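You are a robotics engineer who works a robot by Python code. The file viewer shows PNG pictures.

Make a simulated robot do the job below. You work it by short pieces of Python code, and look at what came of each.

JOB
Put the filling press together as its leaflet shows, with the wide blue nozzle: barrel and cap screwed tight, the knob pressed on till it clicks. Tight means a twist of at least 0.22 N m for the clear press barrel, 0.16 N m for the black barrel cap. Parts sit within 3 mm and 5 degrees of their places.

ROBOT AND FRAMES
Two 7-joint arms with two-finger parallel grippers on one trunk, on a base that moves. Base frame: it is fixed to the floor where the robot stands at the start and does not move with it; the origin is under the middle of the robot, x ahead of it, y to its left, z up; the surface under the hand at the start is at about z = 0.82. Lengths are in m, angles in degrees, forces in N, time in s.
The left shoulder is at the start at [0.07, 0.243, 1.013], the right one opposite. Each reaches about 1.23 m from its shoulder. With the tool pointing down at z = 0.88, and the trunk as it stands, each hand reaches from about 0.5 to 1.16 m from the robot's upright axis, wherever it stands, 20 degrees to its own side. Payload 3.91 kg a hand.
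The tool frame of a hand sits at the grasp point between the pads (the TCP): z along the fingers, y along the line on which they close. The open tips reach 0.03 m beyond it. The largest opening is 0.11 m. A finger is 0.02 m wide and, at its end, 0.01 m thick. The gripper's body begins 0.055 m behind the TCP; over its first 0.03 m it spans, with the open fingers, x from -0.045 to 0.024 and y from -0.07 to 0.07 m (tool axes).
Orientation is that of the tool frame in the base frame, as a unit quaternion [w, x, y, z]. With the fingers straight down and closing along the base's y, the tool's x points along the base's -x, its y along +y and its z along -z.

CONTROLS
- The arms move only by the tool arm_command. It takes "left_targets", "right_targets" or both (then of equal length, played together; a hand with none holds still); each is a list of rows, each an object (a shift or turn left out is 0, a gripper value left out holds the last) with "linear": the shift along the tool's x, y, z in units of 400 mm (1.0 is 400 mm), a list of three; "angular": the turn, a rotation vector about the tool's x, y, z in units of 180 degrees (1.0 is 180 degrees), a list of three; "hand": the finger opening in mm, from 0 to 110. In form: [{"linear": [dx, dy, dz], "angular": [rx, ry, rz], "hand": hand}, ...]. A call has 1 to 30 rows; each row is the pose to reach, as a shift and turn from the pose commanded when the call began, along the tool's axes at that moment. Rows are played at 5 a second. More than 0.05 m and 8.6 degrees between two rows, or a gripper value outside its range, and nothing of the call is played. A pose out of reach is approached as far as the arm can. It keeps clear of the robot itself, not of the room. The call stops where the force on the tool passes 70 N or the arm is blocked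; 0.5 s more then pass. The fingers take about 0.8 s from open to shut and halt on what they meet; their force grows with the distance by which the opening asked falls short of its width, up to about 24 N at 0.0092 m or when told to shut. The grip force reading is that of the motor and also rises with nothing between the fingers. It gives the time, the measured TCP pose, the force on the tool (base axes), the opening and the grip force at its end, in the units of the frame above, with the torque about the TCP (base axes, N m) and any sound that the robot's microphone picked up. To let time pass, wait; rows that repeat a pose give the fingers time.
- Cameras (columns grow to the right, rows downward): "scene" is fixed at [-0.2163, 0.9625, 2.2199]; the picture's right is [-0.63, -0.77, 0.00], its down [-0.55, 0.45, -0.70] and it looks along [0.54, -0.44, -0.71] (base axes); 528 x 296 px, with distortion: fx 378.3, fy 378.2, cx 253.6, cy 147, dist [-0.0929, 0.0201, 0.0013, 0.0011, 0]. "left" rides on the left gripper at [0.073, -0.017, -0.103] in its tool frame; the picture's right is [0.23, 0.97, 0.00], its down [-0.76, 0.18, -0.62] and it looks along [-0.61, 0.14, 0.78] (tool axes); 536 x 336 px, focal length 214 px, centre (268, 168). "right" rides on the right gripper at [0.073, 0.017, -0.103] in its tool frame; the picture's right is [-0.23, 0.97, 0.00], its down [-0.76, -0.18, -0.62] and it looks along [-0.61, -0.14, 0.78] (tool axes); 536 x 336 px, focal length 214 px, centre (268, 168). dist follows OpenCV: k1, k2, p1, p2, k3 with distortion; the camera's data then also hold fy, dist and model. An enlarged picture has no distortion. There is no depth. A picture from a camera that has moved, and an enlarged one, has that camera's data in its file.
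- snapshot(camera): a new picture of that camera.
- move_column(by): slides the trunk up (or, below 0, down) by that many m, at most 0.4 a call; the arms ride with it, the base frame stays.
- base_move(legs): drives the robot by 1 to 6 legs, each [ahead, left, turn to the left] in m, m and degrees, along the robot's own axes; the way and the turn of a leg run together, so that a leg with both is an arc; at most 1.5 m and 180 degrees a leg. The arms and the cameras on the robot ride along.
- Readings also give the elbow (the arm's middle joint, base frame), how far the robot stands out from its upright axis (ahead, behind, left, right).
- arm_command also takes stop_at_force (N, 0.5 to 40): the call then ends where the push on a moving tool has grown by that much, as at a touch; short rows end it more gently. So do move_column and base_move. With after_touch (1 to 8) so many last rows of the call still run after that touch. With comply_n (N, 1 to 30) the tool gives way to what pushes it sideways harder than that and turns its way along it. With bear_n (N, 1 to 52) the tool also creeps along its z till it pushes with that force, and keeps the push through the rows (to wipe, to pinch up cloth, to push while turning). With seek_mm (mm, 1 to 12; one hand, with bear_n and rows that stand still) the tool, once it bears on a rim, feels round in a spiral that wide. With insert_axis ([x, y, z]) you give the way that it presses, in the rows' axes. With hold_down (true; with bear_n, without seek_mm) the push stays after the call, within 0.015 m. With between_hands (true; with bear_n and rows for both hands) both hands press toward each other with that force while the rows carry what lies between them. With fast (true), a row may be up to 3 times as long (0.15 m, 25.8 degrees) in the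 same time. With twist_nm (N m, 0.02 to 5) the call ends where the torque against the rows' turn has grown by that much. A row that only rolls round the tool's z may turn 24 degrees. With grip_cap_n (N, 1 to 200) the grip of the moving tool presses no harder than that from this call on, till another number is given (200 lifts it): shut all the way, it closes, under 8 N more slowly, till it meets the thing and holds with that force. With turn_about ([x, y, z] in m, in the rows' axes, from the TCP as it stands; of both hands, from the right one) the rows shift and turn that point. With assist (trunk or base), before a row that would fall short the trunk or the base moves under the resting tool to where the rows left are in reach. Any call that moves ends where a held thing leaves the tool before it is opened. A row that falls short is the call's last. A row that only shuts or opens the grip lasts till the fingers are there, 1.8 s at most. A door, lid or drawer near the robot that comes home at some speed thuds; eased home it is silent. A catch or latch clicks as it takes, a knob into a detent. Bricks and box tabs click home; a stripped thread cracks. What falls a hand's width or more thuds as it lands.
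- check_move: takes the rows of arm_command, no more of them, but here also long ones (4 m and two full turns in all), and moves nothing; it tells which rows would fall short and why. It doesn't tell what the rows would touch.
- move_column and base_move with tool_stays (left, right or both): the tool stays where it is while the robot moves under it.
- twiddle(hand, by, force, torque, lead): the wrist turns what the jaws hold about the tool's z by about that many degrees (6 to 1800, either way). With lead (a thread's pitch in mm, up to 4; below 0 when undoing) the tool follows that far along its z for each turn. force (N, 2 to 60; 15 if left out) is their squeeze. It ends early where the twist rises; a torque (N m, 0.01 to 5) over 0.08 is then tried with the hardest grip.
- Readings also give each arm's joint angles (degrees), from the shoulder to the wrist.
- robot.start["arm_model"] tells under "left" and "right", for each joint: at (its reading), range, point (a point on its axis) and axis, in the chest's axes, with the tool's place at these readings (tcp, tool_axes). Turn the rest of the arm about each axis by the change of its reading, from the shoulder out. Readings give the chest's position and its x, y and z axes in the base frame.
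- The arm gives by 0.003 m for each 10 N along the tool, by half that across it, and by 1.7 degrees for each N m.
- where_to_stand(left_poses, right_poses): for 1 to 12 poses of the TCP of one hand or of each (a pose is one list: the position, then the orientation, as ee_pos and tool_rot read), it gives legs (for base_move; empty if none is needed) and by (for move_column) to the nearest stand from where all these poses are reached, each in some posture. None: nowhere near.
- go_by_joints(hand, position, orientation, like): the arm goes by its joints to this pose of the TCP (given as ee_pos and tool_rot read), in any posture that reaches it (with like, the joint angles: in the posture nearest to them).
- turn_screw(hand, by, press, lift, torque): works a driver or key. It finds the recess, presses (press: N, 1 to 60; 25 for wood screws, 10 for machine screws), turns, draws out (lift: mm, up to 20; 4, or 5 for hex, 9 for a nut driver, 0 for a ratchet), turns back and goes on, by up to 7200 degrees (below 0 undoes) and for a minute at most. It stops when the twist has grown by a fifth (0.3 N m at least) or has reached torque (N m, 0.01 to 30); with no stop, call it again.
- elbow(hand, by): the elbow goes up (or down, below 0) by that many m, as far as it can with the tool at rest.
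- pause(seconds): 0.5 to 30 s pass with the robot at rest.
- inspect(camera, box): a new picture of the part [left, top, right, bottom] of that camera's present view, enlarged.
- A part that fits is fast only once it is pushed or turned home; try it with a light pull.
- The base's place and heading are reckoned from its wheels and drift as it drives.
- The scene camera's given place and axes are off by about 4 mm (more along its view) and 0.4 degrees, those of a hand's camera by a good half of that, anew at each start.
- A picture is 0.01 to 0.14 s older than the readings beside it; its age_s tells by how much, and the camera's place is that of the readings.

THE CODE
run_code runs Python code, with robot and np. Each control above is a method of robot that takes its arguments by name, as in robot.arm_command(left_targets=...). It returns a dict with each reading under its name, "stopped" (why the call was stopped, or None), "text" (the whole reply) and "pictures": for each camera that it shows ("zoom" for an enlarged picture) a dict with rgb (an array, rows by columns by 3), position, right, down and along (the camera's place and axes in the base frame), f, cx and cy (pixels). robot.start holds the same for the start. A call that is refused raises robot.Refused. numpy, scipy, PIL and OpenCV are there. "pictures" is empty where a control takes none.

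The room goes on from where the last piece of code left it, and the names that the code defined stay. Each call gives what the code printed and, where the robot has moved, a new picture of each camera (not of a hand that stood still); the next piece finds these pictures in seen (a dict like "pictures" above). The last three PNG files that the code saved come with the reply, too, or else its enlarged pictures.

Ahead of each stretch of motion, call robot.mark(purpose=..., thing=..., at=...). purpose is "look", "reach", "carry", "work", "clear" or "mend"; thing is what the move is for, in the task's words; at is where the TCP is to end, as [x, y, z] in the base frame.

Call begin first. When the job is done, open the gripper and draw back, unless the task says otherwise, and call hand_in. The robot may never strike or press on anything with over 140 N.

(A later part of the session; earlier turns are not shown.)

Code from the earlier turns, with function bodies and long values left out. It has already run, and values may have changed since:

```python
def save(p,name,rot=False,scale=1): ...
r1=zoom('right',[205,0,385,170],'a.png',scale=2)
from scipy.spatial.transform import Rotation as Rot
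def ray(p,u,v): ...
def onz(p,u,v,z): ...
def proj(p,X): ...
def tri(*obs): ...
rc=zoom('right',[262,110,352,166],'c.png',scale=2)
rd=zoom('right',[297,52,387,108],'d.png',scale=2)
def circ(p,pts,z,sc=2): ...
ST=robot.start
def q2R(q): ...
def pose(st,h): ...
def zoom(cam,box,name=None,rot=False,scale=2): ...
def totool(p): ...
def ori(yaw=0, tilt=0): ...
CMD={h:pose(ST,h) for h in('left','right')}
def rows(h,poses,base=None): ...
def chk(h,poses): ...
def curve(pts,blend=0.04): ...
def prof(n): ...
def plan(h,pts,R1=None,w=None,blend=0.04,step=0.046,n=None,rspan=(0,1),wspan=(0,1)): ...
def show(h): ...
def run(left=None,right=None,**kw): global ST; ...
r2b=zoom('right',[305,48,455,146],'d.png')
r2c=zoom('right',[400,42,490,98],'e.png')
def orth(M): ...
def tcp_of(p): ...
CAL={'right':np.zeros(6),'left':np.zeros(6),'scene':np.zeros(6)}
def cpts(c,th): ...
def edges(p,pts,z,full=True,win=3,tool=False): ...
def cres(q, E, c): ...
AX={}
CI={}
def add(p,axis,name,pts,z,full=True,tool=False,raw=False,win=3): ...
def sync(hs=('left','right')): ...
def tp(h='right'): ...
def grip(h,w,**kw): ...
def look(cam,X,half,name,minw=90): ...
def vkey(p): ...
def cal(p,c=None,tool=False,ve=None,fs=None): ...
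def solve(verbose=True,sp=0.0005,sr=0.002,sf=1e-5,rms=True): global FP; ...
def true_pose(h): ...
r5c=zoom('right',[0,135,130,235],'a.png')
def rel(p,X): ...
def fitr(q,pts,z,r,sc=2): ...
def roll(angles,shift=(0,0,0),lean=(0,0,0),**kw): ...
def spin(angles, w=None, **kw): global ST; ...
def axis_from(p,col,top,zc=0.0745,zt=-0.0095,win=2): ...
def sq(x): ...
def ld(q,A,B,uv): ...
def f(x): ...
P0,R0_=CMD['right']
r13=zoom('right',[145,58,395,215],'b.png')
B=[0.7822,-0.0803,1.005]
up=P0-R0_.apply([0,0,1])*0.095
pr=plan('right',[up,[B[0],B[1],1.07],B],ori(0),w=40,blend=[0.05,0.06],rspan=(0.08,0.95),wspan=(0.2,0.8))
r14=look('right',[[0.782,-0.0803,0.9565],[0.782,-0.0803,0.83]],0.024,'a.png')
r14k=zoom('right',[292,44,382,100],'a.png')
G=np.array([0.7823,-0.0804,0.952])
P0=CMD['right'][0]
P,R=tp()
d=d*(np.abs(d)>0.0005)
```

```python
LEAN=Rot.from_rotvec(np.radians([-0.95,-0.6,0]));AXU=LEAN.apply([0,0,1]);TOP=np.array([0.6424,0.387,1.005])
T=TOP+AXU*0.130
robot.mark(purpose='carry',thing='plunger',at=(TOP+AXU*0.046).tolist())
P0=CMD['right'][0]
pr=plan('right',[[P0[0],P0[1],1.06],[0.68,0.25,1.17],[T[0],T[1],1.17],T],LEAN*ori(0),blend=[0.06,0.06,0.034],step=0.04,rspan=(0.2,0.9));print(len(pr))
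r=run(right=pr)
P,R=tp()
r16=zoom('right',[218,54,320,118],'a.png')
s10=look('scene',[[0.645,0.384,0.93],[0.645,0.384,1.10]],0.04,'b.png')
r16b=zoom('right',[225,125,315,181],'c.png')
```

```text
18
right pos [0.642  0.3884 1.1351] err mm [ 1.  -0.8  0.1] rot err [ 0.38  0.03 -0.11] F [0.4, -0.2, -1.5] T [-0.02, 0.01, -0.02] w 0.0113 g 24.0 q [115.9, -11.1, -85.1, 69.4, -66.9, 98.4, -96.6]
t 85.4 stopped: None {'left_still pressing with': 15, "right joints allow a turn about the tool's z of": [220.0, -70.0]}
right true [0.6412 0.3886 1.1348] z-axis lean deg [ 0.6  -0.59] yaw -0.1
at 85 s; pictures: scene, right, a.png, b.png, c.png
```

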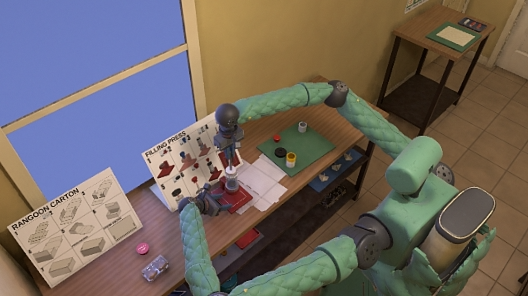

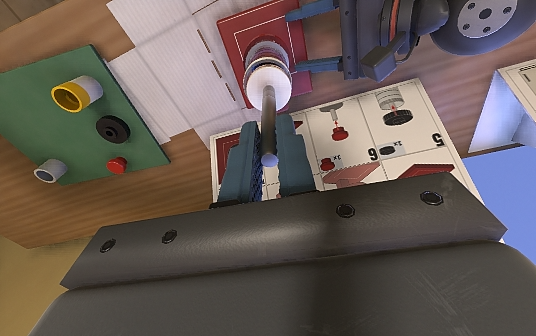

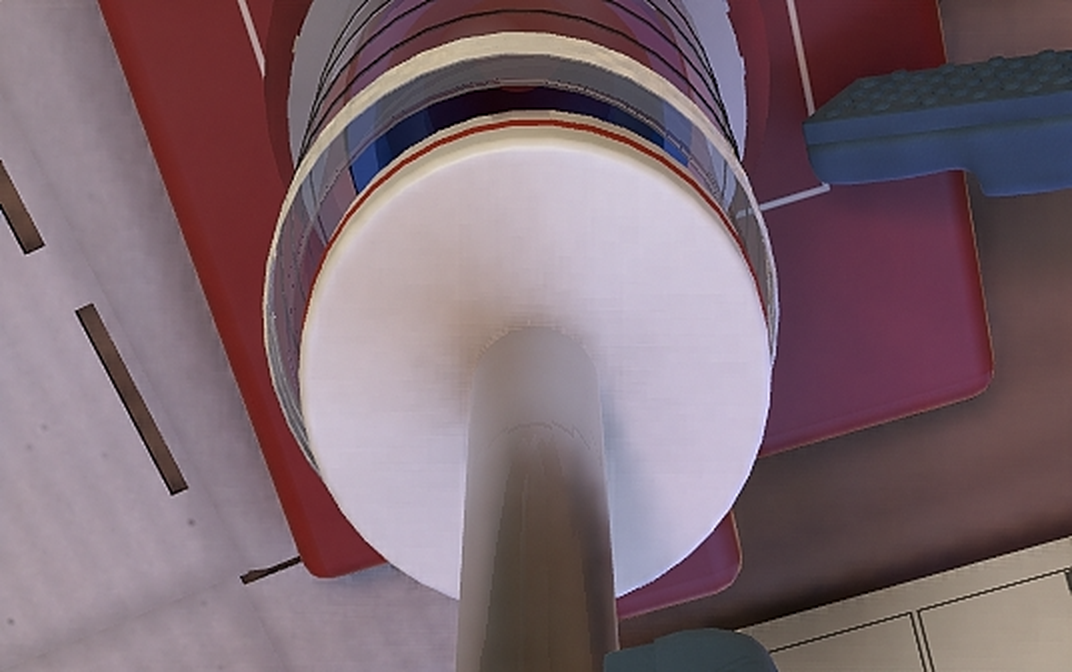

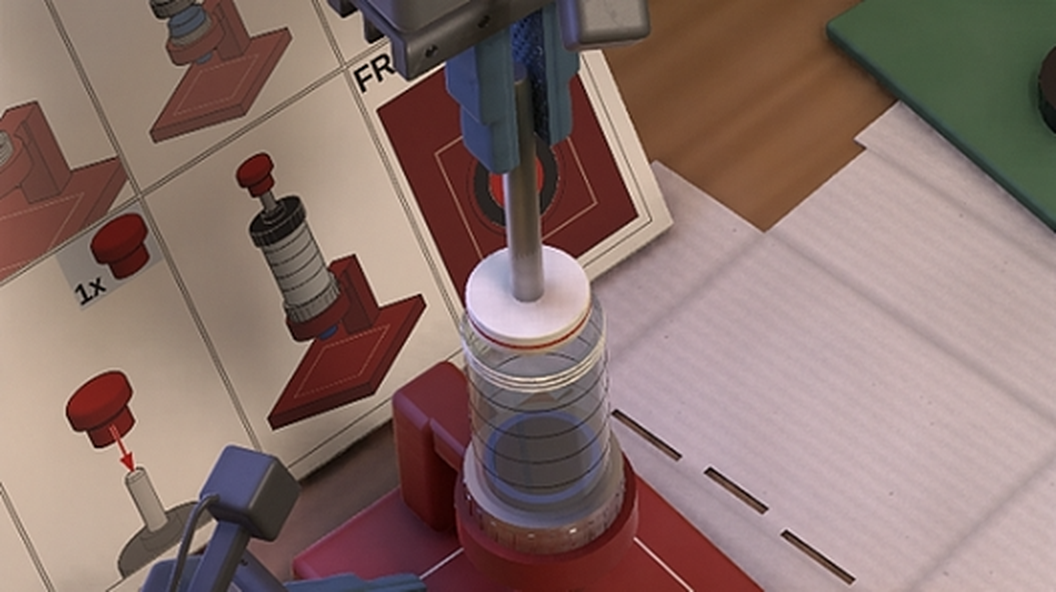

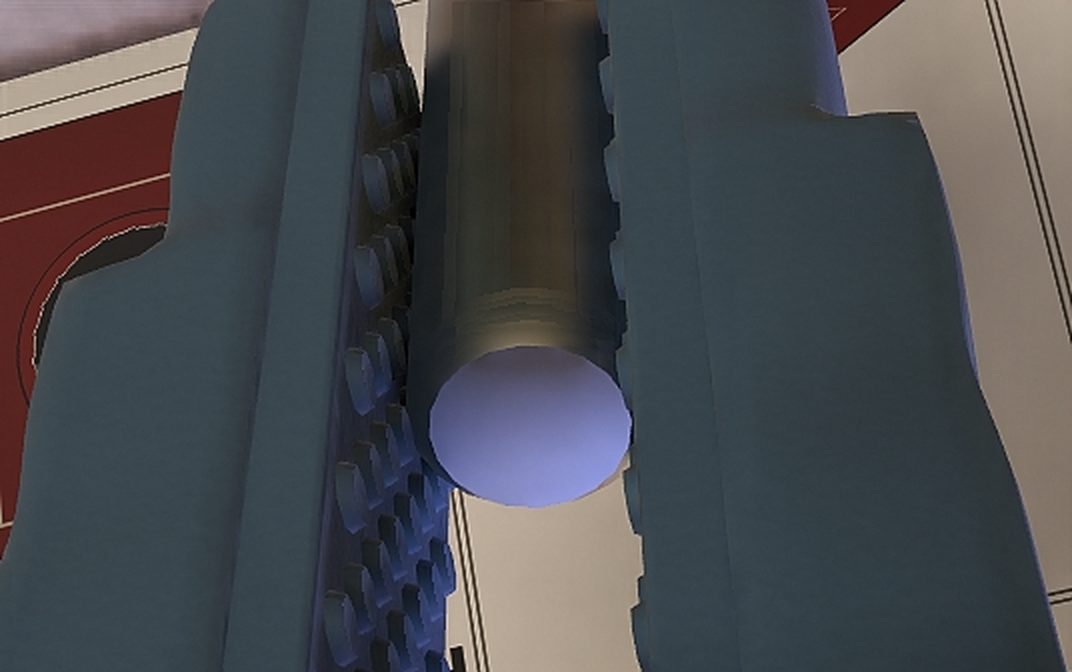

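```python
q=cal(r16,tool=True);Pc,Rc=tcp_of(r16)
zt=(Pc-TOP)@AXU;print('barrel top at tool z',zt)
Ed=np.vstack([edges(r16,[(301,400),(315,465),(350,525),(400,572),(452,597)],0.11,False,2,True),edges(r16,[(622,594),(680,564),(725,520),(757,460),(770,395)],0.11,False,2,True)])
cd=circ(q,Ed,0.110,1);print('disc top',cd)
print('ring',circ(q,[(312,290),(350,213),(420,152),(535,123),(650,152),(720,213),(759,290)],0.116))
print('disc bottom',circ(q,[(355,197),(420,141),(535,110),(650,141),(712,195)],0.1215))
bt=[(264,335),(272,385),(290,430),(312,462),(778,335),(775,360)]
inn=[(320,180),(360,122),(430,73),(522,53),(610,73),(680,122),(720,178)]
for z in (zt-0.002,zt,zt+0.002):
    print('rim outer',circ(q,bt,z),'inner white',circ(q,inn,z),'both',circ(q,bt+inn,z))
print('low thread',circ(q,[(285,200),(340,112),(430,50),(522,31),(610,49),(700,112),(755,200)],zt+0.009))
print('tip',fitr(cal(r16b,tool=True),[(430,425),(460,368),(530,346),(600,368),(631,425),(602,483),(530,507),(458,483)],-0.0035,0.0048))
q=cal(s10)
print('scene disc',circ(q,[(467,293),(485,260),(528,245),(572,259),(591,293)],1.0248),'scene rim',circ(q,[(461,330),(470,358),(495,376),(535,382),(575,371),(600,350),(607,327)],1.004))
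```

```text
barrel top at tool z 0.12951157607657904
disc top [ 0.0001 -0.0001  0.11    0.022 ]
ring [-0.0004 -0.0002  0.116   0.0223]
disc bottom [-0.0007 -0.0004  0.1215  0.0225]
rim outer [ 0.0008 -0.0015  0.1275  0.0257] inner white [ 0.0032 -0.0009  0.1275  0.0222] both [-0.0005 -0.0017  0.1275  0.0253]
rim outer [ 0.0002 -0.0016  0.1295  0.0259] inner white [ 0.0026 -0.001   0.1295  0.0224] both [-0.0011 -0.0019  0.1295  0.0255]
rim outer [-0.0005 -0.0018  0.1315  0.0261] inner white [ 0.002  -0.0012  0.1315  0.0226] both [-0.0017 -0.002   0.1315  0.0258]
low thread [-0.0008 -0.0019  0.1385  0.0259]
tip (array([-0.0004,  0.0003, -0.0037]), 0.14)
scene disc [0.6411 0.3883 1.0248 0.0219] scene rim [0.642  0.3864 1.004  0.0263]
at 85 s; pictures: none, as the robot has not moved
```

```python
P0,R0_=CMD['right'];R1=Rot.from_rotvec(np.radians([-0.35,0,0]))*R0_
d=np.array([0.0007,-0.0012,0])
r=run(right=[(P0+d-AXU*0.002,R1,None),(P0+d-AXU*0.0045,R1,None)])
P,R=tp()
r17=zoom('right',[218,54,320,118],'a.png')
s11=look('scene',[[0.645,0.384,0.93],[0.645,0.384,1.10]],0.04,'b.png')
```

```text
right pos [0.6417 0.3872 1.1306] err mm [-0.1 -0.7  0.1] rot err [ 0.38 -0.2  -0.11] F [-0.1, 0.0, -0.8] T [-0.01, 0.03, -0.01] w 0.0113 g 23.9 q [115.9, -11.0, -85.4, 69.8, -67.2, 98.4, -96.6]
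t 86.1 stopped: None {'left_still pressing with': 15, "right joints allow a turn about the tool's z of": [220.0, -70.0]}
right true [0.6417 0.3874 1.1306] z-axis lean deg [ 0.84 -0.97] yaw -0.1
at 86 s; pictures: scene, right, a.png, b.png
```

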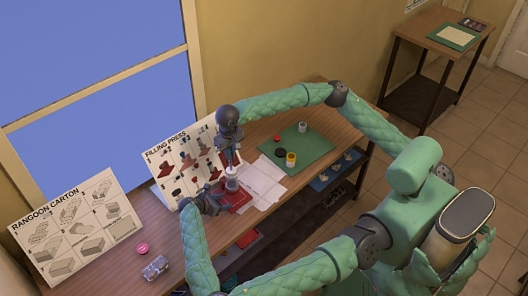

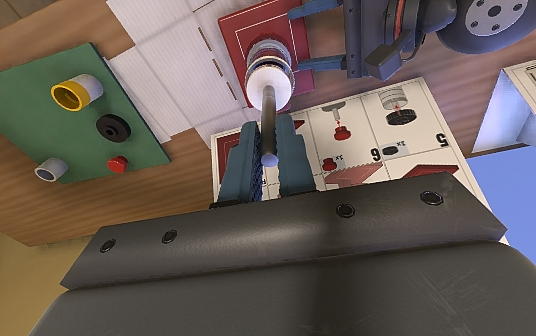

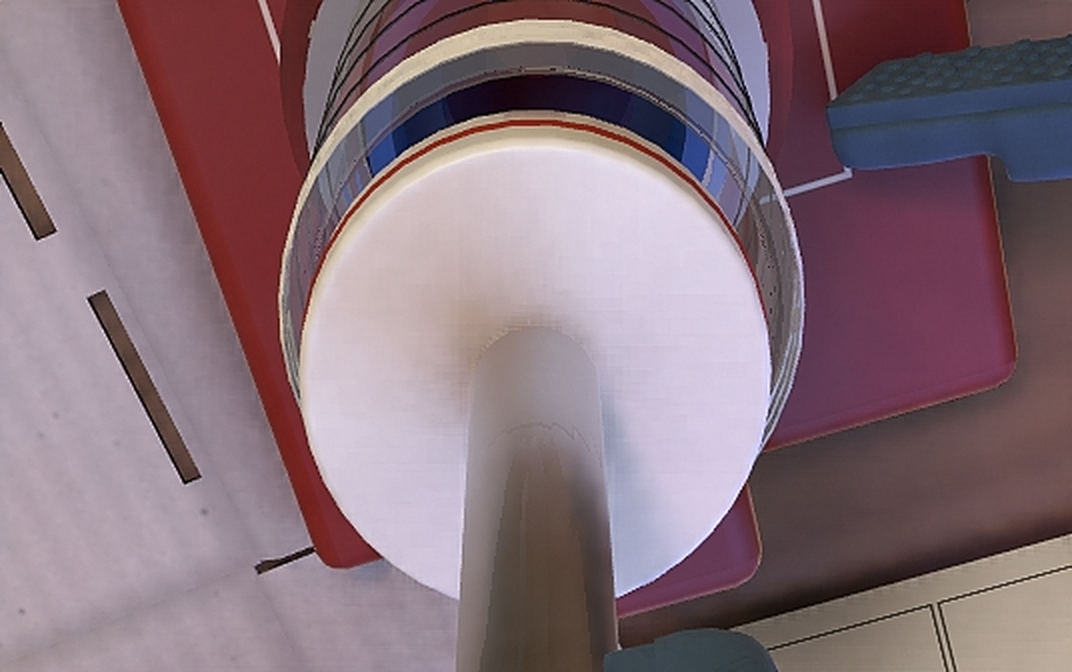

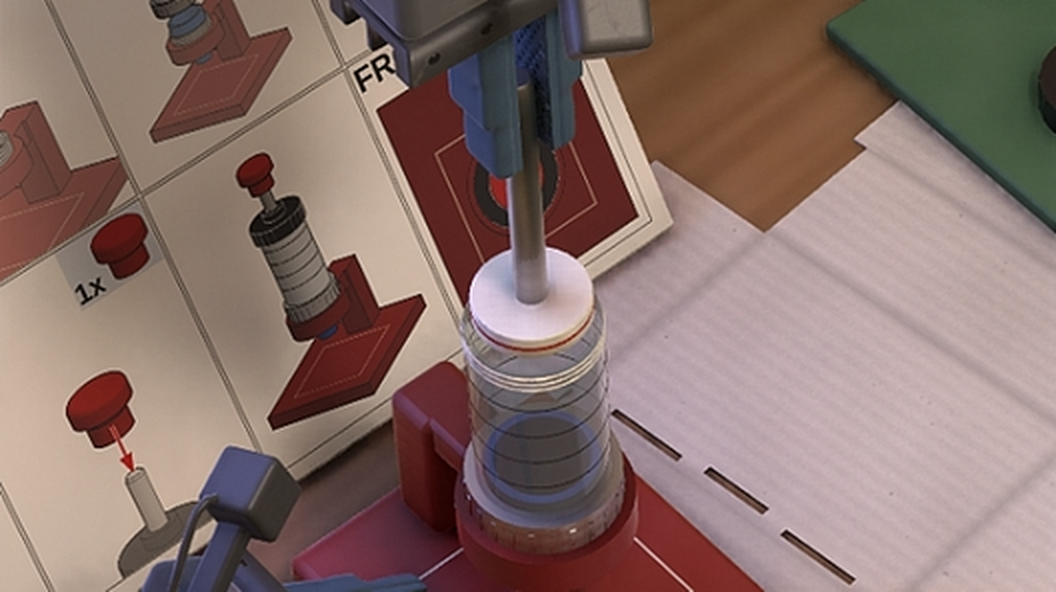

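```python
q=cal(r17,tool=True);zt=(tcp_of(r17)[0]-TOP)@AXU
print(zt,circ(q,[(300,195),(358,100),(448,38),(541,18),(632,37),(724,100),(782,195)],zt+0.009))
P0,R1=CMD['right'];offz=P[2]-P0[2];d=np.array([-0.0002,0.0003,0])
robot.mark(purpose='carry',thing='plunger',at=(TOP+AXU*0.046).tolist())
zs=np.r_[0.002,0.004,0.006,0.009,np.arange(0.014,0.075,0.005),0.077,0.079,0.081,0.083,0.085]
r=run(right=[(P0+d-AXU*z,R1,None) for z in zs],stop_at_force=6)
P,R=tp()
if r['stopped']: CMD['right']=(P0+d-AXU*(P0[2]+offz-P[2]),R1)
r18=zoom('right',[180,54,360,175],'a.png')
s12=look('scene',[[0.645,0.384,0.93],[0.645,0.384,1.10]],0.04,'b.png')
l18=zoom('left',[215,0,365,94],'c.png')
```

```text
0.12555695432192954 [0.0006 0.0005 0.1346 0.0259]
right pos [0.6428 0.3853 1.0493] err mm [ 0.3 -1.5  3.8] rot err [ 0.38  0.03 -0.  ] F [0.0, 0.0, -1.4] T [-0.03, 0.01, 0.0] w 0.0113 g 24.0 q [111.7, -10.1, -88.8, 74.6, -69.7, 93.5, -94.5]
t 91.2 stopped: stopped in row 22 (right hand): the force on the tool changed by as much as was asked; the commanded pose now lies on the row's line, as far along as the tool got {'left_still pressing with': 15, "right joints allow a turn about the tool's z of": [230.0, -80.0], 'stopped in row 22 (right hand)': "the force on the tool changed by as much as was asked; the commanded pose now lies on the row's line, as far along as the tool got"}
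right true [0.6427 0.3854 1.0494] z-axis lean deg [ 0.61 -0.9 ] yaw -0.0
at 91 s; pictures: scene, right, a.png, b.png, c.png
```

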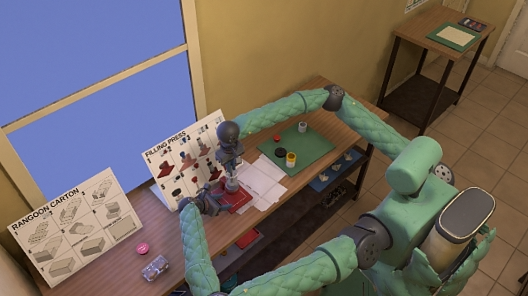

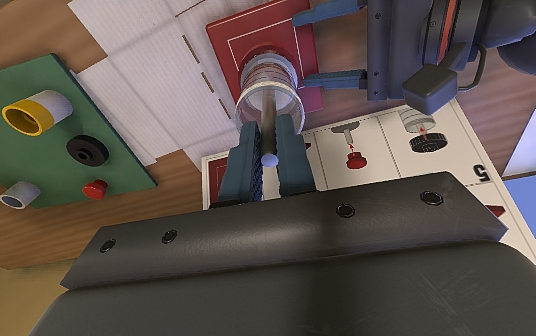

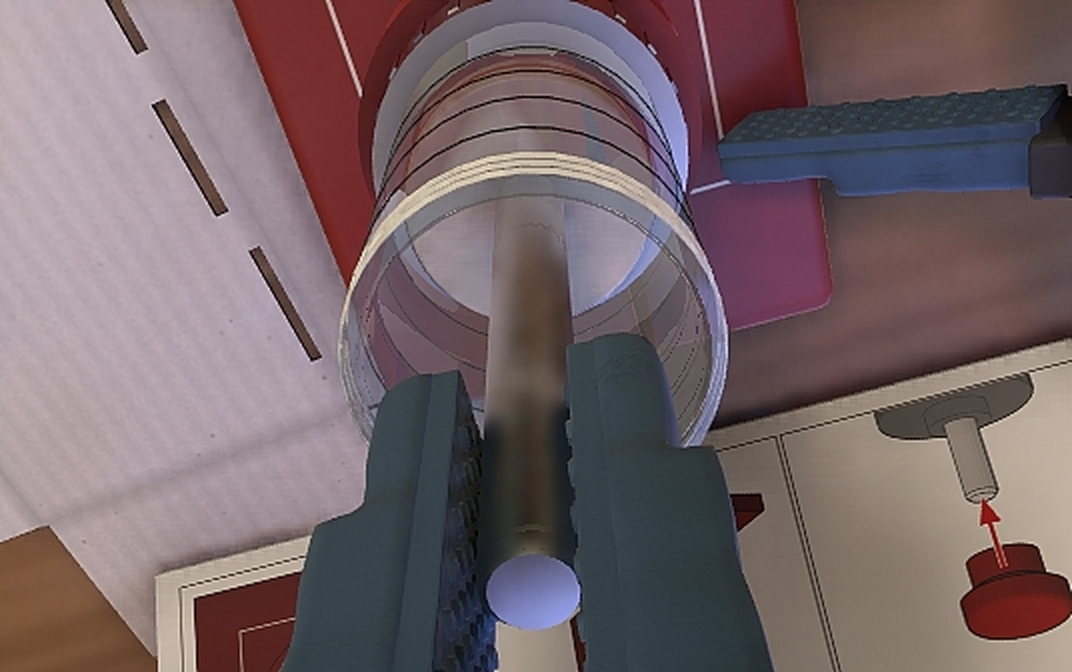

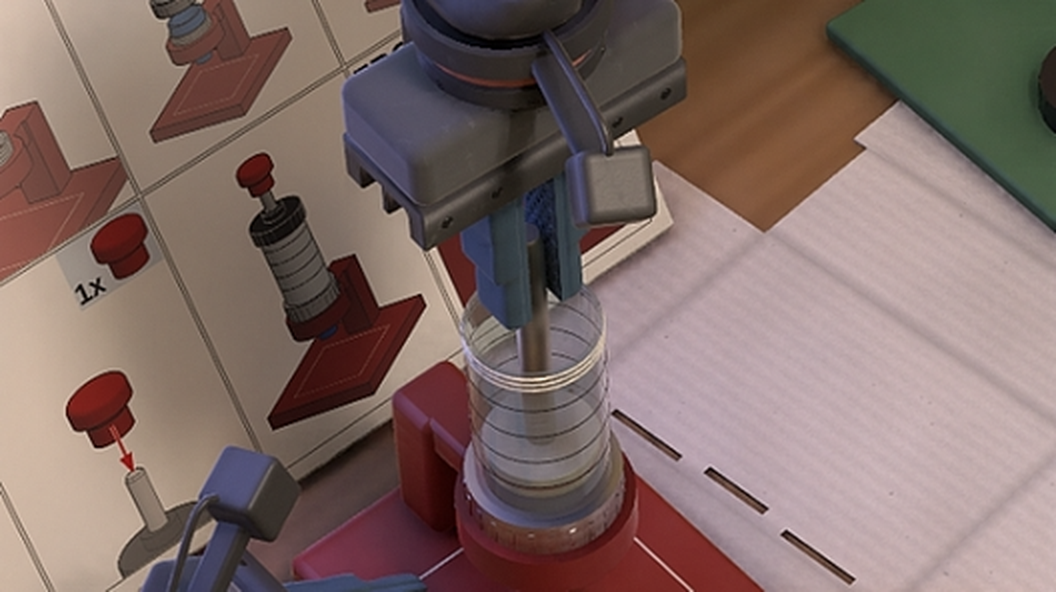

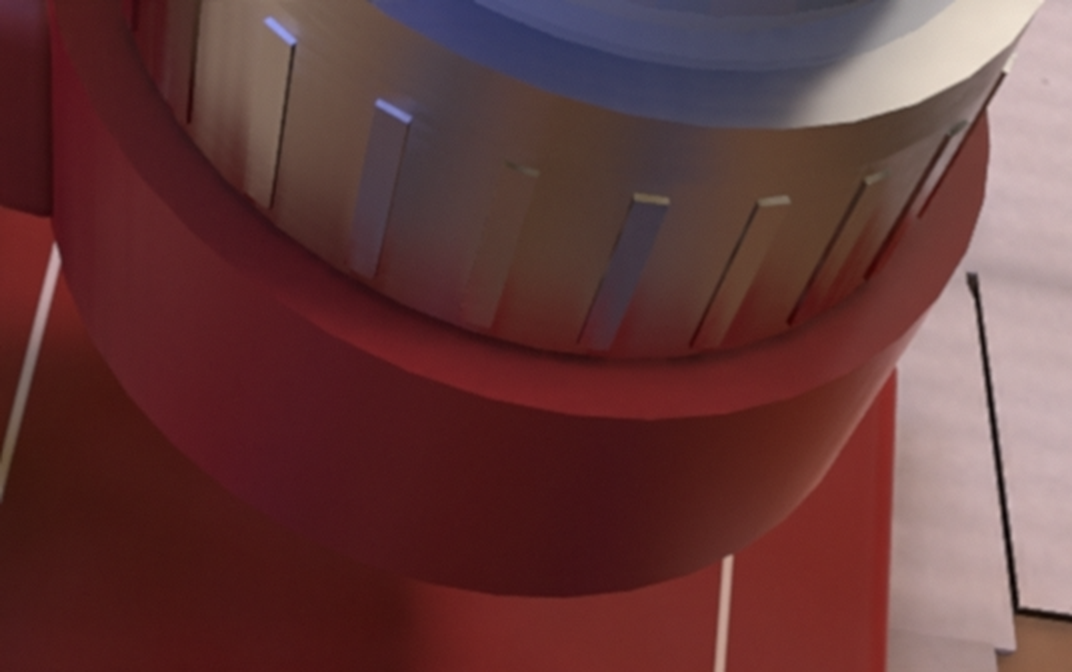

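```python
robot.mark(purpose='clear',thing='plunger',at=CMD['right'][0].tolist())
grip('right',40);tp()
r19=zoom('right',[225,125,315,181],'a.png')
r19c=zoom('right',[35,125,145,205],'b.png')
r19b=zoom('right',[180,54,360,175],'c.png')
```

```text
right pos [0.6426 0.3848 1.0489] err mm [ 0.2 -2.  -0.4] rot err [ 0.27  0.14 -0.  ] F [-0.1, -0.2, -0.7] T [0.03, 0.01, -0.01] w 0.0404 g 0.0 q [111.6, -10.0, -88.8, 74.7, -69.7, 93.5, -94.5]
t 91.7 stopped: None {'left_mean force': [0.1, 0.79, 15.16], 'left_still pressing with': 15, 'right_mean force': [0.01, 0.2, -0.31], "right joints allow a turn about the tool's z of": [230.0, -80.0]}
right true [0.6424 0.3849 1.049 ] z-axis lean deg [ 0.52 -0.98] yaw -0.0
at 92 s; pictures: scene, right, a.png, b.png, c.png
```

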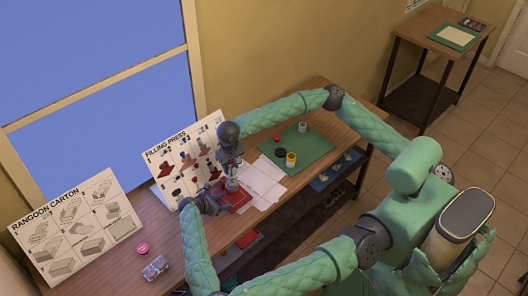

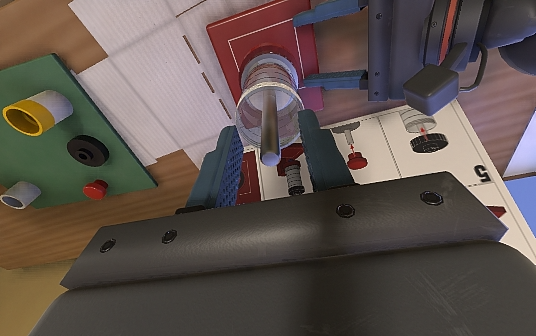

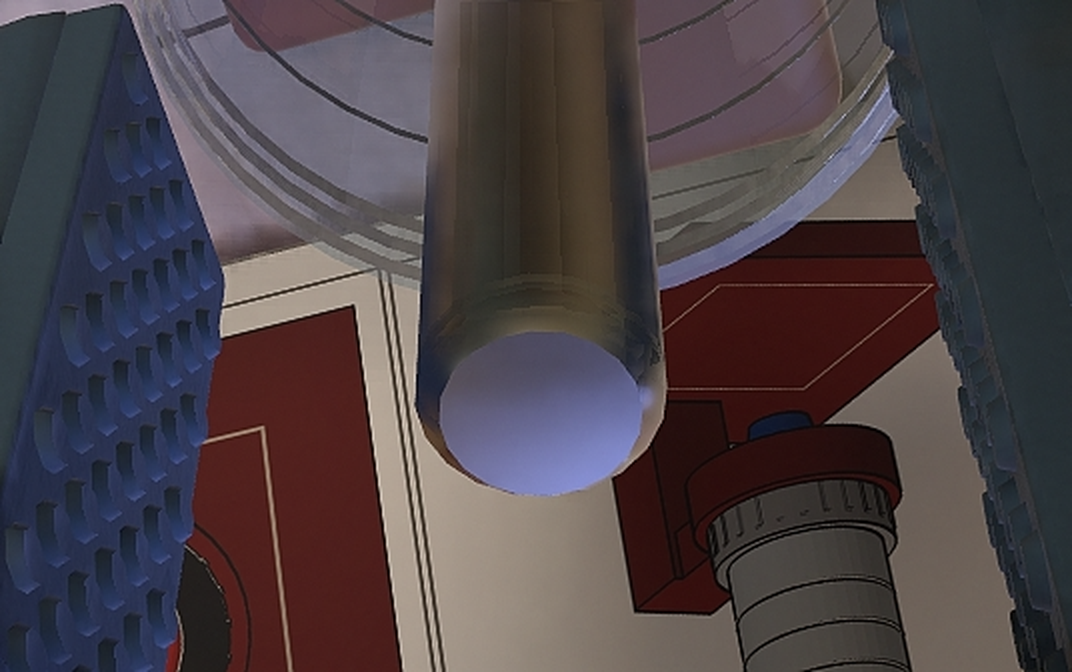

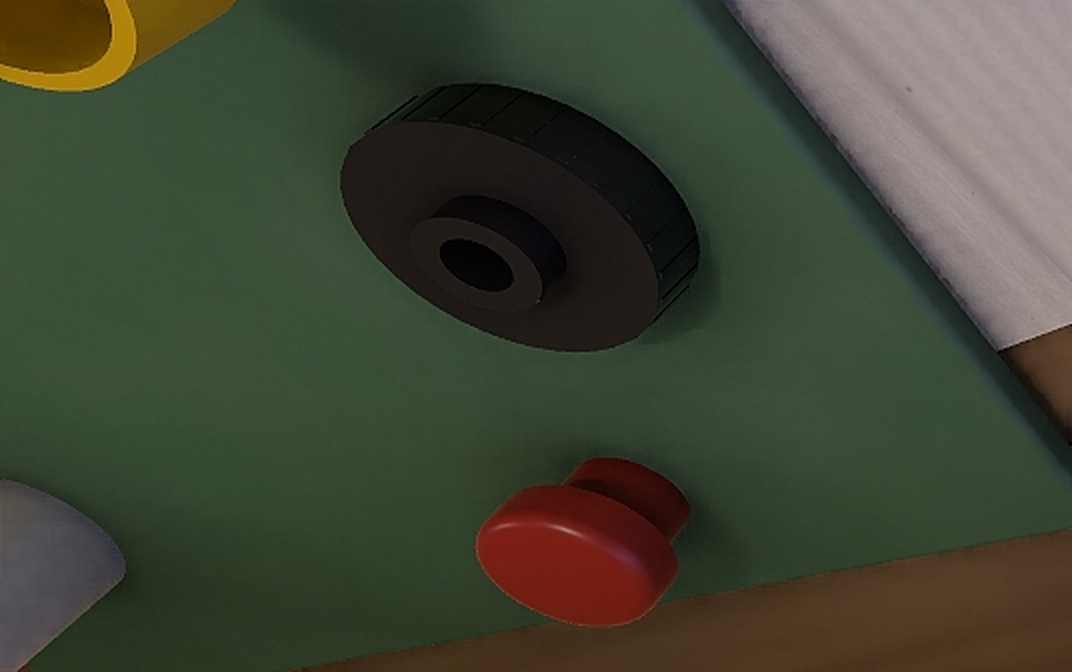

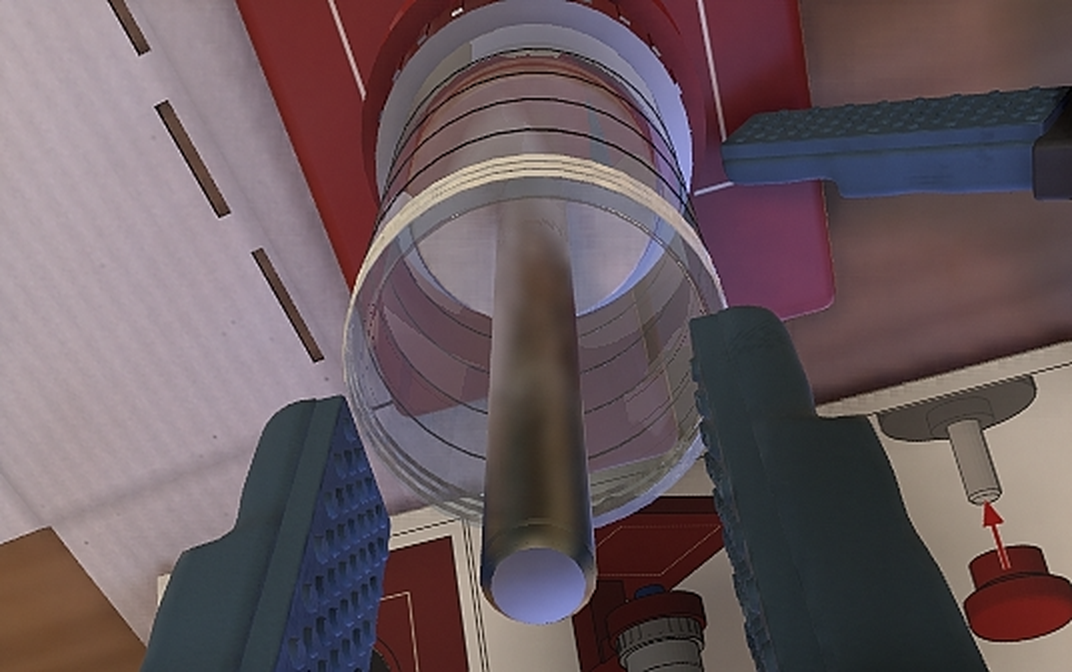

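```python
add(rd,'cap','top',[(346,385),(365,480),(420,533),(500,550),(620,515),(715,420),(750,310),(725,215),(610,144),(500,165),(400,245)],0.846,raw=True)
add(r19c,'cap','top',[(341,180),(362,242),(420,297),(500,338),(580,351),(640,336),(661,292),(628,217),(545,152),(440,121),(370,132)],0.846,raw=True)
add(r5c,'cap','top',[(290,175),(312,228),(370,280),(440,313),(510,323),(560,310),(580,272),(550,212),(470,153),(370,127),(312,138)],0.846,raw=True)
add(rd,'cap','hole',[(513,383),(530,343),(570,326),(598,338),(606,365),(590,402),(552,420),(524,410)],0.854,raw=True)
add(r19c,'cap','hole',[(440,256),(447,243),(465,239),(498,252),(513,275),(506,288),(487,291),(455,278)],0.854,raw=True)
add(r19c,'cap','base',[(450,85),(490,83),(560,101),(630,143),(680,195),(698,240)],0.83,raw=True)
add(r19c,'knob','base',[(590,460),(615,457),(650,466),(680,488),(690,512)],0.83,raw=True)
add(r2c,'knob','base',[(234,345),(250,280),(300,208),(370,153),(440,124)],0.83,raw=True)
add(r5c,'knob','base',[(530,410),(555,407),(585,416),(612,436),(621,456)],0.83,raw=True)
add(r19c,'knob','top',[(477,552),(490,580),(530,611),(590,627),(630,622)],0.858,raw=True)
add(r2c,'knob','top',[(875,215),(876,280),(840,385),(755,488),(640,568),(510,612),(430,609)],0.858,raw=True)
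add(r14k,'knob','top',[(735,240),(738,315),(700,425),(620,510),(500,548),(410,528),(350,478)],0.858,raw=True)
add(rc,'knob','top',[(598,250),(630,297),(700,320),(770,300),(815,250),(826,200)],0.858,raw=True)
add(r19c,'knob','low',[(535,487),(570,485),(620,502),(660,530),(677,558)],0.846,raw=True)
add(r2c,'knob','low',[(258,430),(280,335),(340,240),(430,160),(530,97),(630,74)],0.846,raw=True)
add(r14k,'knob','low',[(303,340),(325,245),(385,160),(470,105),(550,89),(620,103)],0.846,raw=True)
solve(('cap','knob','plu'),rms=False)
tip=[(441,412),(470,354),(541,331),(612,354),(642,412),(612,470),(541,495),(470,470)]
x,e=fitr(cal(r19,tool=True),tip,-0.0035,0.0048);Pc,Rc=tcp_of(r19);print('tip',x,e,Pc+Rc@x)
x,e=fitr(cal(r19b,tool=True),[(345,385),(362,440),(405,492),(475,525),(600,524),(660,495),(700,448)],0.044,0.0256);print('rim',x,e,Pc+Rc@x)
print('yellow',circ(cal(r1),[(720,118),(745,55),(805,31),(853,85),(830,155),(770,182)],0.89))
```

```text
cap top 11 [0.7104 0.0366 0.846  0.0297] rms 0.91
cap top 11 [0.7113 0.0335 0.846  0.0302] rms 0.71
cap top 11 [0.7107 0.0328 0.846  0.0301] rms 0.59
cap hole 8 [0.7103 0.0368 0.854  0.0068] rms 0.16
cap hole 8 [0.7115 0.033  0.854  0.0069] rms 0.61
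cap base 6 [0.7115 0.0323 0.83   0.0296] rms 0.19
knob base 5 [ 0.7917 -0.0124  0.83    0.0125] rms 0.12
knob base 5 [ 0.7907 -0.0057  0.83    0.0129] rms 0.31
knob base 5 [ 0.7915 -0.0135  0.83    0.0128] rms 0.28
knob top 5 [ 0.7926 -0.0138  0.858   0.0175] rms 0.31
knob top 7 [ 0.7903 -0.0065  0.858   0.0183] rms 0.88
knob top 7 [ 0.7901 -0.0078  0.858   0.0186] rms 0.74
knob top 6 [ 0.7892 -0.0086  0.858   0.019 ] rms 0.65
knob low 5 [ 0.7919 -0.0127  0.846   0.0184] rms 0.24
knob low 6 [ 0.7909 -0.0054  0.846   0.0192] rms 0.88
knob low 6 [ 0.7911 -0.007   0.846   0.0192] rms 0.17
right [-2.49 -0.85  1.56] [ 0.21 -0.01 -0.02] sd [0.28 0.16 0.59] f 0.0
left [ 1.71  1.41 -2.98] [-0.19  0.09 -0.18] sd [1.16 1.14 1.22] f -0.0
scene [ 0.75 -1.89 -5.33] [0.16 0.3  0.37] sd [4.05 2.65 4.36] f 0.0
finger [0.0097 0.001  0.03  ] cost 143.6
  view right [ 0.5616 -0.0636  1.2454] [ 0.5  1.4 -0.8] [-0.05 -0.01 -0.02]
  view right [ 0.6961 -0.1551  1.0694] [-0.3 -0.3  0.2] [-0.23 -0.09 -0.02]
  view left [0.5993 0.4985 1.2458] [ 0.1 -0.2 -0.1] [-0.01 -0.04  0.01]
  view left [0.6335 0.5828 1.1218] [-0.2  0.1  0.2] [-0.07  0.05 -0.03]
  view right [ 0.6948 -0.1502  1.0136] [ 0.1 -1.2  0.9] [-0.08 -0.01 -0.  ]
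  view right [0.5728 0.4002 1.1141] [ 0.3  0.6 -0.1] [0.2  0.   0.03]
  view right [0.572  0.4014 1.0657] [-0.1  0.  -0.5] [-0.02 -0.01  0.  ]
  view right [ 0.5803 -0.173   1.0881] [-0.1 -0.1  0.6] [-0.13  0.   -0.  ]
  view right [ 0.5808 -0.1736  1.0244] [ 0.4 -0.2 -0.3] [-0.1 -0.1  0. ]
  view right [0.5833 0.3407 1.1326] [-0.  -0.1  0.1] [-0.01  0.    0.  ]
  view right [ 0.7075 -0.064   1.1057] [-0.5 -0.1  0.2] [ 0.02 -0.08  0.11]
  view right [0.5682 0.4039 1.151 ] [-0.1  0.1 -0.3] [0.19 0.07 0.04]
plu tip [ 0.782  -0.0806] [0.9563 0.0048] sd [0.37 0.25 0.67 0.04]
plu disc [ 0.782  -0.0806] [0.8428 0.0219] sd [0.37 0.25 0.82 0.09]
cap top [0.71   0.0378] [0.8467 0.0296] sd [0.36 0.31 0.75 0.07]
cap hole [0.71   0.0378] [0.8549 0.0067] sd [0.36 0.31 0.75 0.07]
cap base [0.71   0.0378] [0.8319 0.0294] sd [0.36 0.31 0.94 0.45]
knob base [ 0.7899 -0.0073] [0.831  0.0126] sd [0.4  0.29 0.82 0.19]
knob top [ 0.7899 -0.0073] [0.8576 0.0185] sd [0.4  0.29 0.78 0.1 ]
knob low [ 0.7899 -0.0073] [0.8474 0.0189] sd [0.4  0.29 0.77 0.11]
tip [ 0.0002  0.0009 -0.0036] 0.28 [0.642  0.386  1.0526]
rim [-0.      0.0006  0.0442] 0.7 [0.6427 0.3849 1.0048]
yellow [0.6247 0.0478 0.89   0.0229]
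at 92 s; pictures: none, as the robot has not moved
```

```python
TIP=np.array([0.6422,0.386,1.0527]);TOP=np.array([0.6428,0.3852,1.005])
P0,R0_=CMD['right']
B=[0.7112,0.0385,0.905]
robot.mark(purpose='reach',thing='black barrel cap',at=[0.710,0.0378,0.8635])
pr=plan('right',[P0+AXU*0.085,[B[0],B[1],1.01],B],ori(45),w=77,blend=[0.05,0.07],rspan=(0.08,0.85),wspan=(0.05,0.7));print(len(pr))
r=run(right=pr)
P,R=tp()
r20=look('right',[[0.710,0.0378,0.855],[0.710,0.0378,0.83]],0.033,'a.png')
s13=look('scene',[[0.645,0.384,0.93],[0.645,0.384,1.10]],0.04,'b.png')
```

```text
14
right pos [0.712  0.0383 0.9046] err mm [ 0.8 -0.2 -0.4] rot err [ 0.19 -0.17 -0.18] F [-0.3, -0.4, 0.6] T [0.0, -0.02, -0.02] w 0.0764 g 0.0 q [97.5, 26.1, -89.7, 104.5, -83.0, 91.4, -146.4]
t 95.4 stopped: None {'left_still pressing with': 15, "right joints allow a turn about the tool's z of": [350.0, -20.0]}
right true [0.7111 0.0385 0.904 ] z-axis lean deg [0.16 0.18] yaw 44.8
at 95 s; pictures: scene, right, a.png, b.png
```

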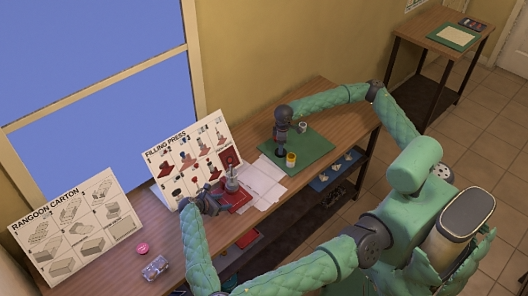

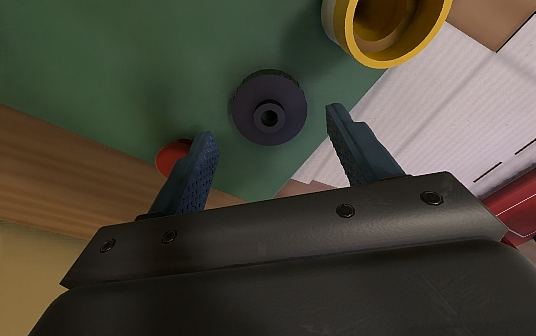

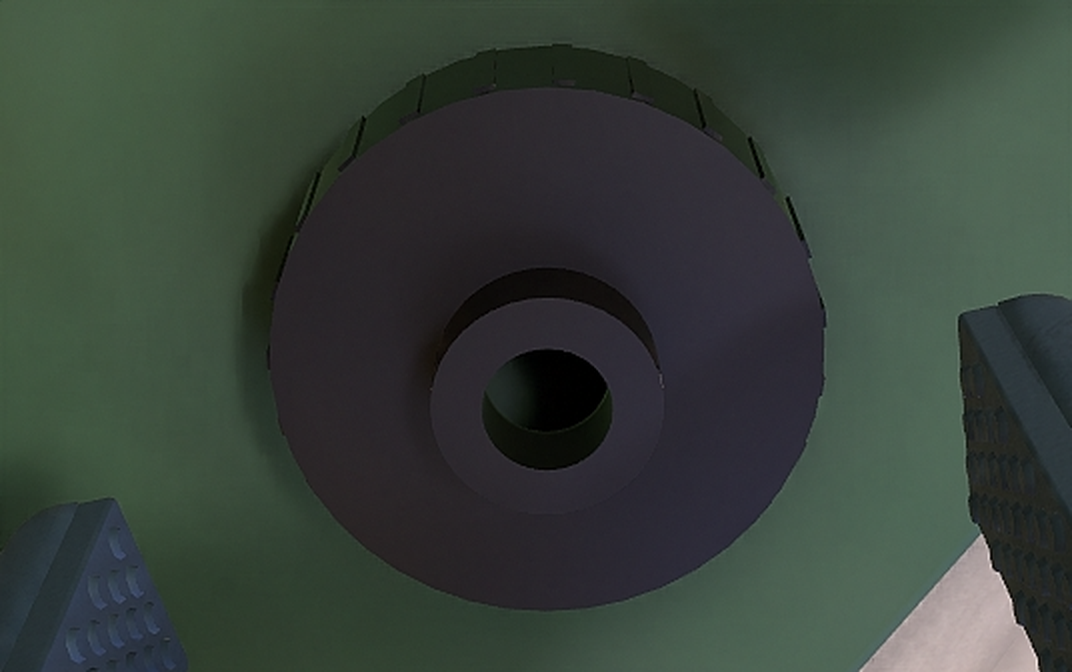

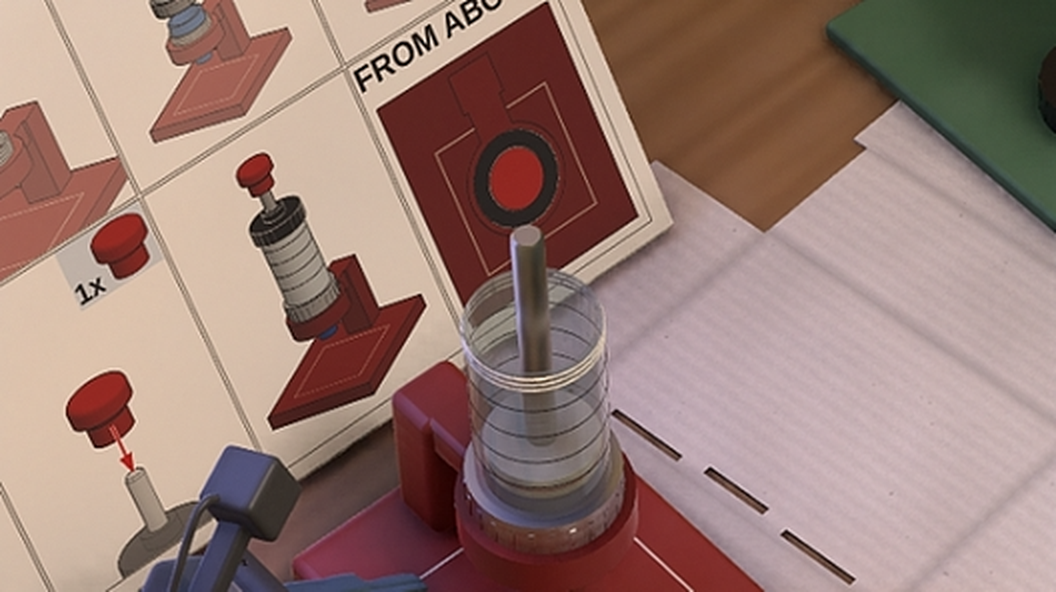

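```python
add(r20,'cap','top',[(272,345),(352,162),(548,87),(742,162),(822,345),(745,530),(548,611),(352,530)],0.8467,win=2)
add(r20,'cap','hole',[(482,408),(501,366),(548,348),(594,366),(613,408),(594,452),(548,470),(501,452)],0.8549,win=2)
import io,contextlib
with contextlib.redirect_stdout(io.StringIO()): solve((),rms=False)
Pn=rel(r20,[0,0,0]);G=np.r_[AX['cap'],CI[('cap','top')][0]-0.0128+0.03];print(Pn,G,CI[('cap','top')],CI[('cap','hole')],CAL['right'])
assert np.linalg.norm((G-Pn)[:2])<0.004
robot.mark(purpose='reach',thing='black barrel cap',at=G.tolist())
r=run(right=plan('right',[CMD['right'][0]+G-Pn],w=72,step=0.018))
P,R=tp()
r21=zoom('right',[185,75,355,182],'a.png')
q=cal(r21,tool=True);zc=P[2]-CI[('cap','top')][0]
def pred(q,c,n=8,a=(0,2*np.pi)): return [tuple(u*2) for u in proj(q,cpts(c,np.linspace(a[0],a[1],n,endpoint=False)))]
E=edges(r21,pred(q,[0,0,zc,0.0296]),zc,True,6,True)
print(fitr(q,E,zc,CI[('cap','top')][1],1),circ(q,E,zc,1))
```

```text
cap top 69 [0.7099 0.0391 0.8467 0.0296] rms 0.35
cap hole 72 [0.7099 0.0391 0.8549 0.0067] rms 0.19
[0.7104 0.0379 0.9035] [0.7099 0.0382 0.8641] [0.8469 0.0296] [0.855  0.0067] [-0.0024 -0.0009  0.0014  0.0034  0.     -0.0005]
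right pos [0.7122 0.0385 0.8642] err mm [ 1.4 -0.2 -1.4] rot err [ 0.04 -0.11 -0.18] F [0.8, 0.5, 0.0] T [0.02, -0.01, 0.02] w 0.0735 g 0.1 q [95.7, 26.1, -91.7, 104.9, -85.2, 89.2, -146.2]
t 96.5 stopped: None {'left_still pressing with': 15, "right joints allow a turn about the tool's z of": [320.0, -20.0]}
right true [0.7115 0.0386 0.8643] z-axis lean deg [0.08 0.06] yaw 44.8
(array([0.0007, 0.0006, 0.0174]), 0.79) [0.0008 0.0006 0.0174 0.0296]
at 97 s; pictures: scene, right, a.png
```

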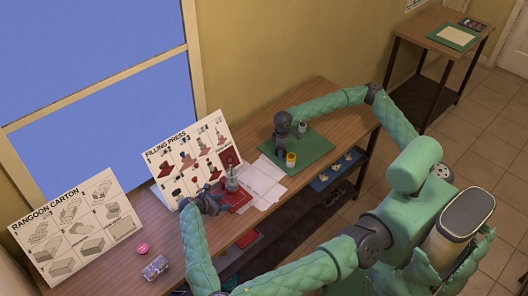

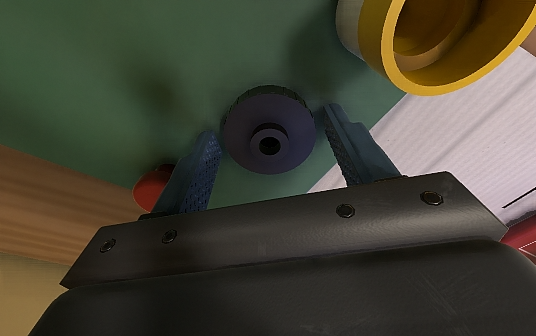

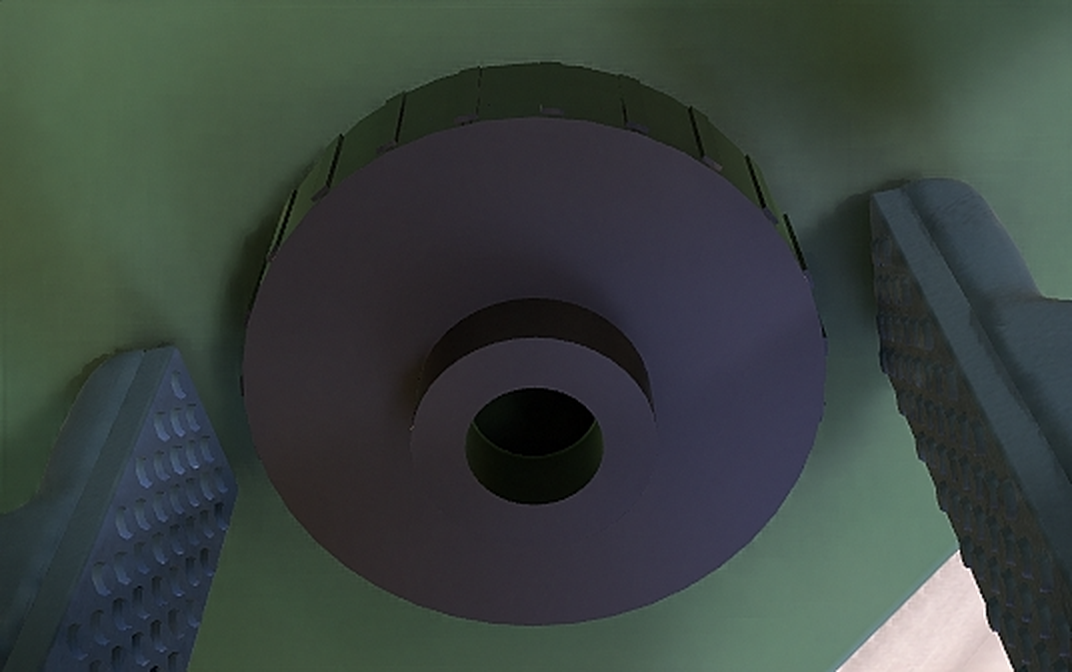

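```python
P0,R0_=CMD['right']
r=run(right=[(P0+R0_.apply([0.0007,0.0005,0]),R0_,66)]+[(P0+R0_.apply([0.0007,0.0005,0]),R0_,0)])
tp()
assert 0.055<ST['right_width']<0.062 and ST['right_gripper_force']>18
T=TIP+AXU*0.028+[-0.0006,0.0008,0]
LEANC=Rot.from_rotvec(np.radians([-1.3,-0.65,0]))
robot.mark(purpose='carry',thing='black barrel cap',at=(TOP+AXU*0.032).tolist())
P0=CMD['right'][0]
pr=plan('right',[[P0[0],P0[1],1.02],[0.665,0.27,1.125],[T[0],T[1],1.125],T],LEANC*ori(58),blend=[0.08,0.05,0.04],step=0.04,rspan=(0.25,0.9));print(len(pr))
r=run(right=pr)
P,R=tp()
r22=zoom('right',[205,40,335,122],'a.png')
r22b=zoom('right',[185,75,355,182],'b.png')
s14=look('scene',[[0.645,0.384,0.93],[0.645,0.384,1.10]],0.04,'c.png')
```

```text
right pos [0.7105 0.0395 0.8654] err mm [ 0.6  0.9 -0.2] rot err [ 0.09 -0.21 -0.18] F [0.8, 0.3, 0.0] T [0.0, 0.0, 0.0] w 0.0574 g 24.1 q [95.7, 26.2, -91.7, 105.2, -85.3, 89.2, -146.0]
t 98.4 stopped: None {'left_still pressing with': 15, "right joints allow a turn about the tool's z of": [320.0, -20.0]}
right true [0.7098 0.0389 0.8643] z-axis lean deg [0.14 0.07] yaw 44.9
17
right pos [0.6403 0.3868 1.0817] err mm [-1.  -0.5  1. ] rot err [ 0.35 -0.01  0.06] F [-0.6, -0.3, -0.8] T [0.02, -0.01, -0.03] w 0.0574 g 23.9 q [109.8, -10.6, -83.2, 73.3, -73.4, 98.9, -151.9]
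t 102.3 stopped: None {'left_still pressing with': 15, "right joints allow a turn about the tool's z of": [280.0, -20.0]}
right true [0.6404 0.3867 1.0812] z-axis lean deg [ 0.77 -0.97] yaw 58.1
at 102 s; pictures: scene, right, a.png, b.png, c.png
```

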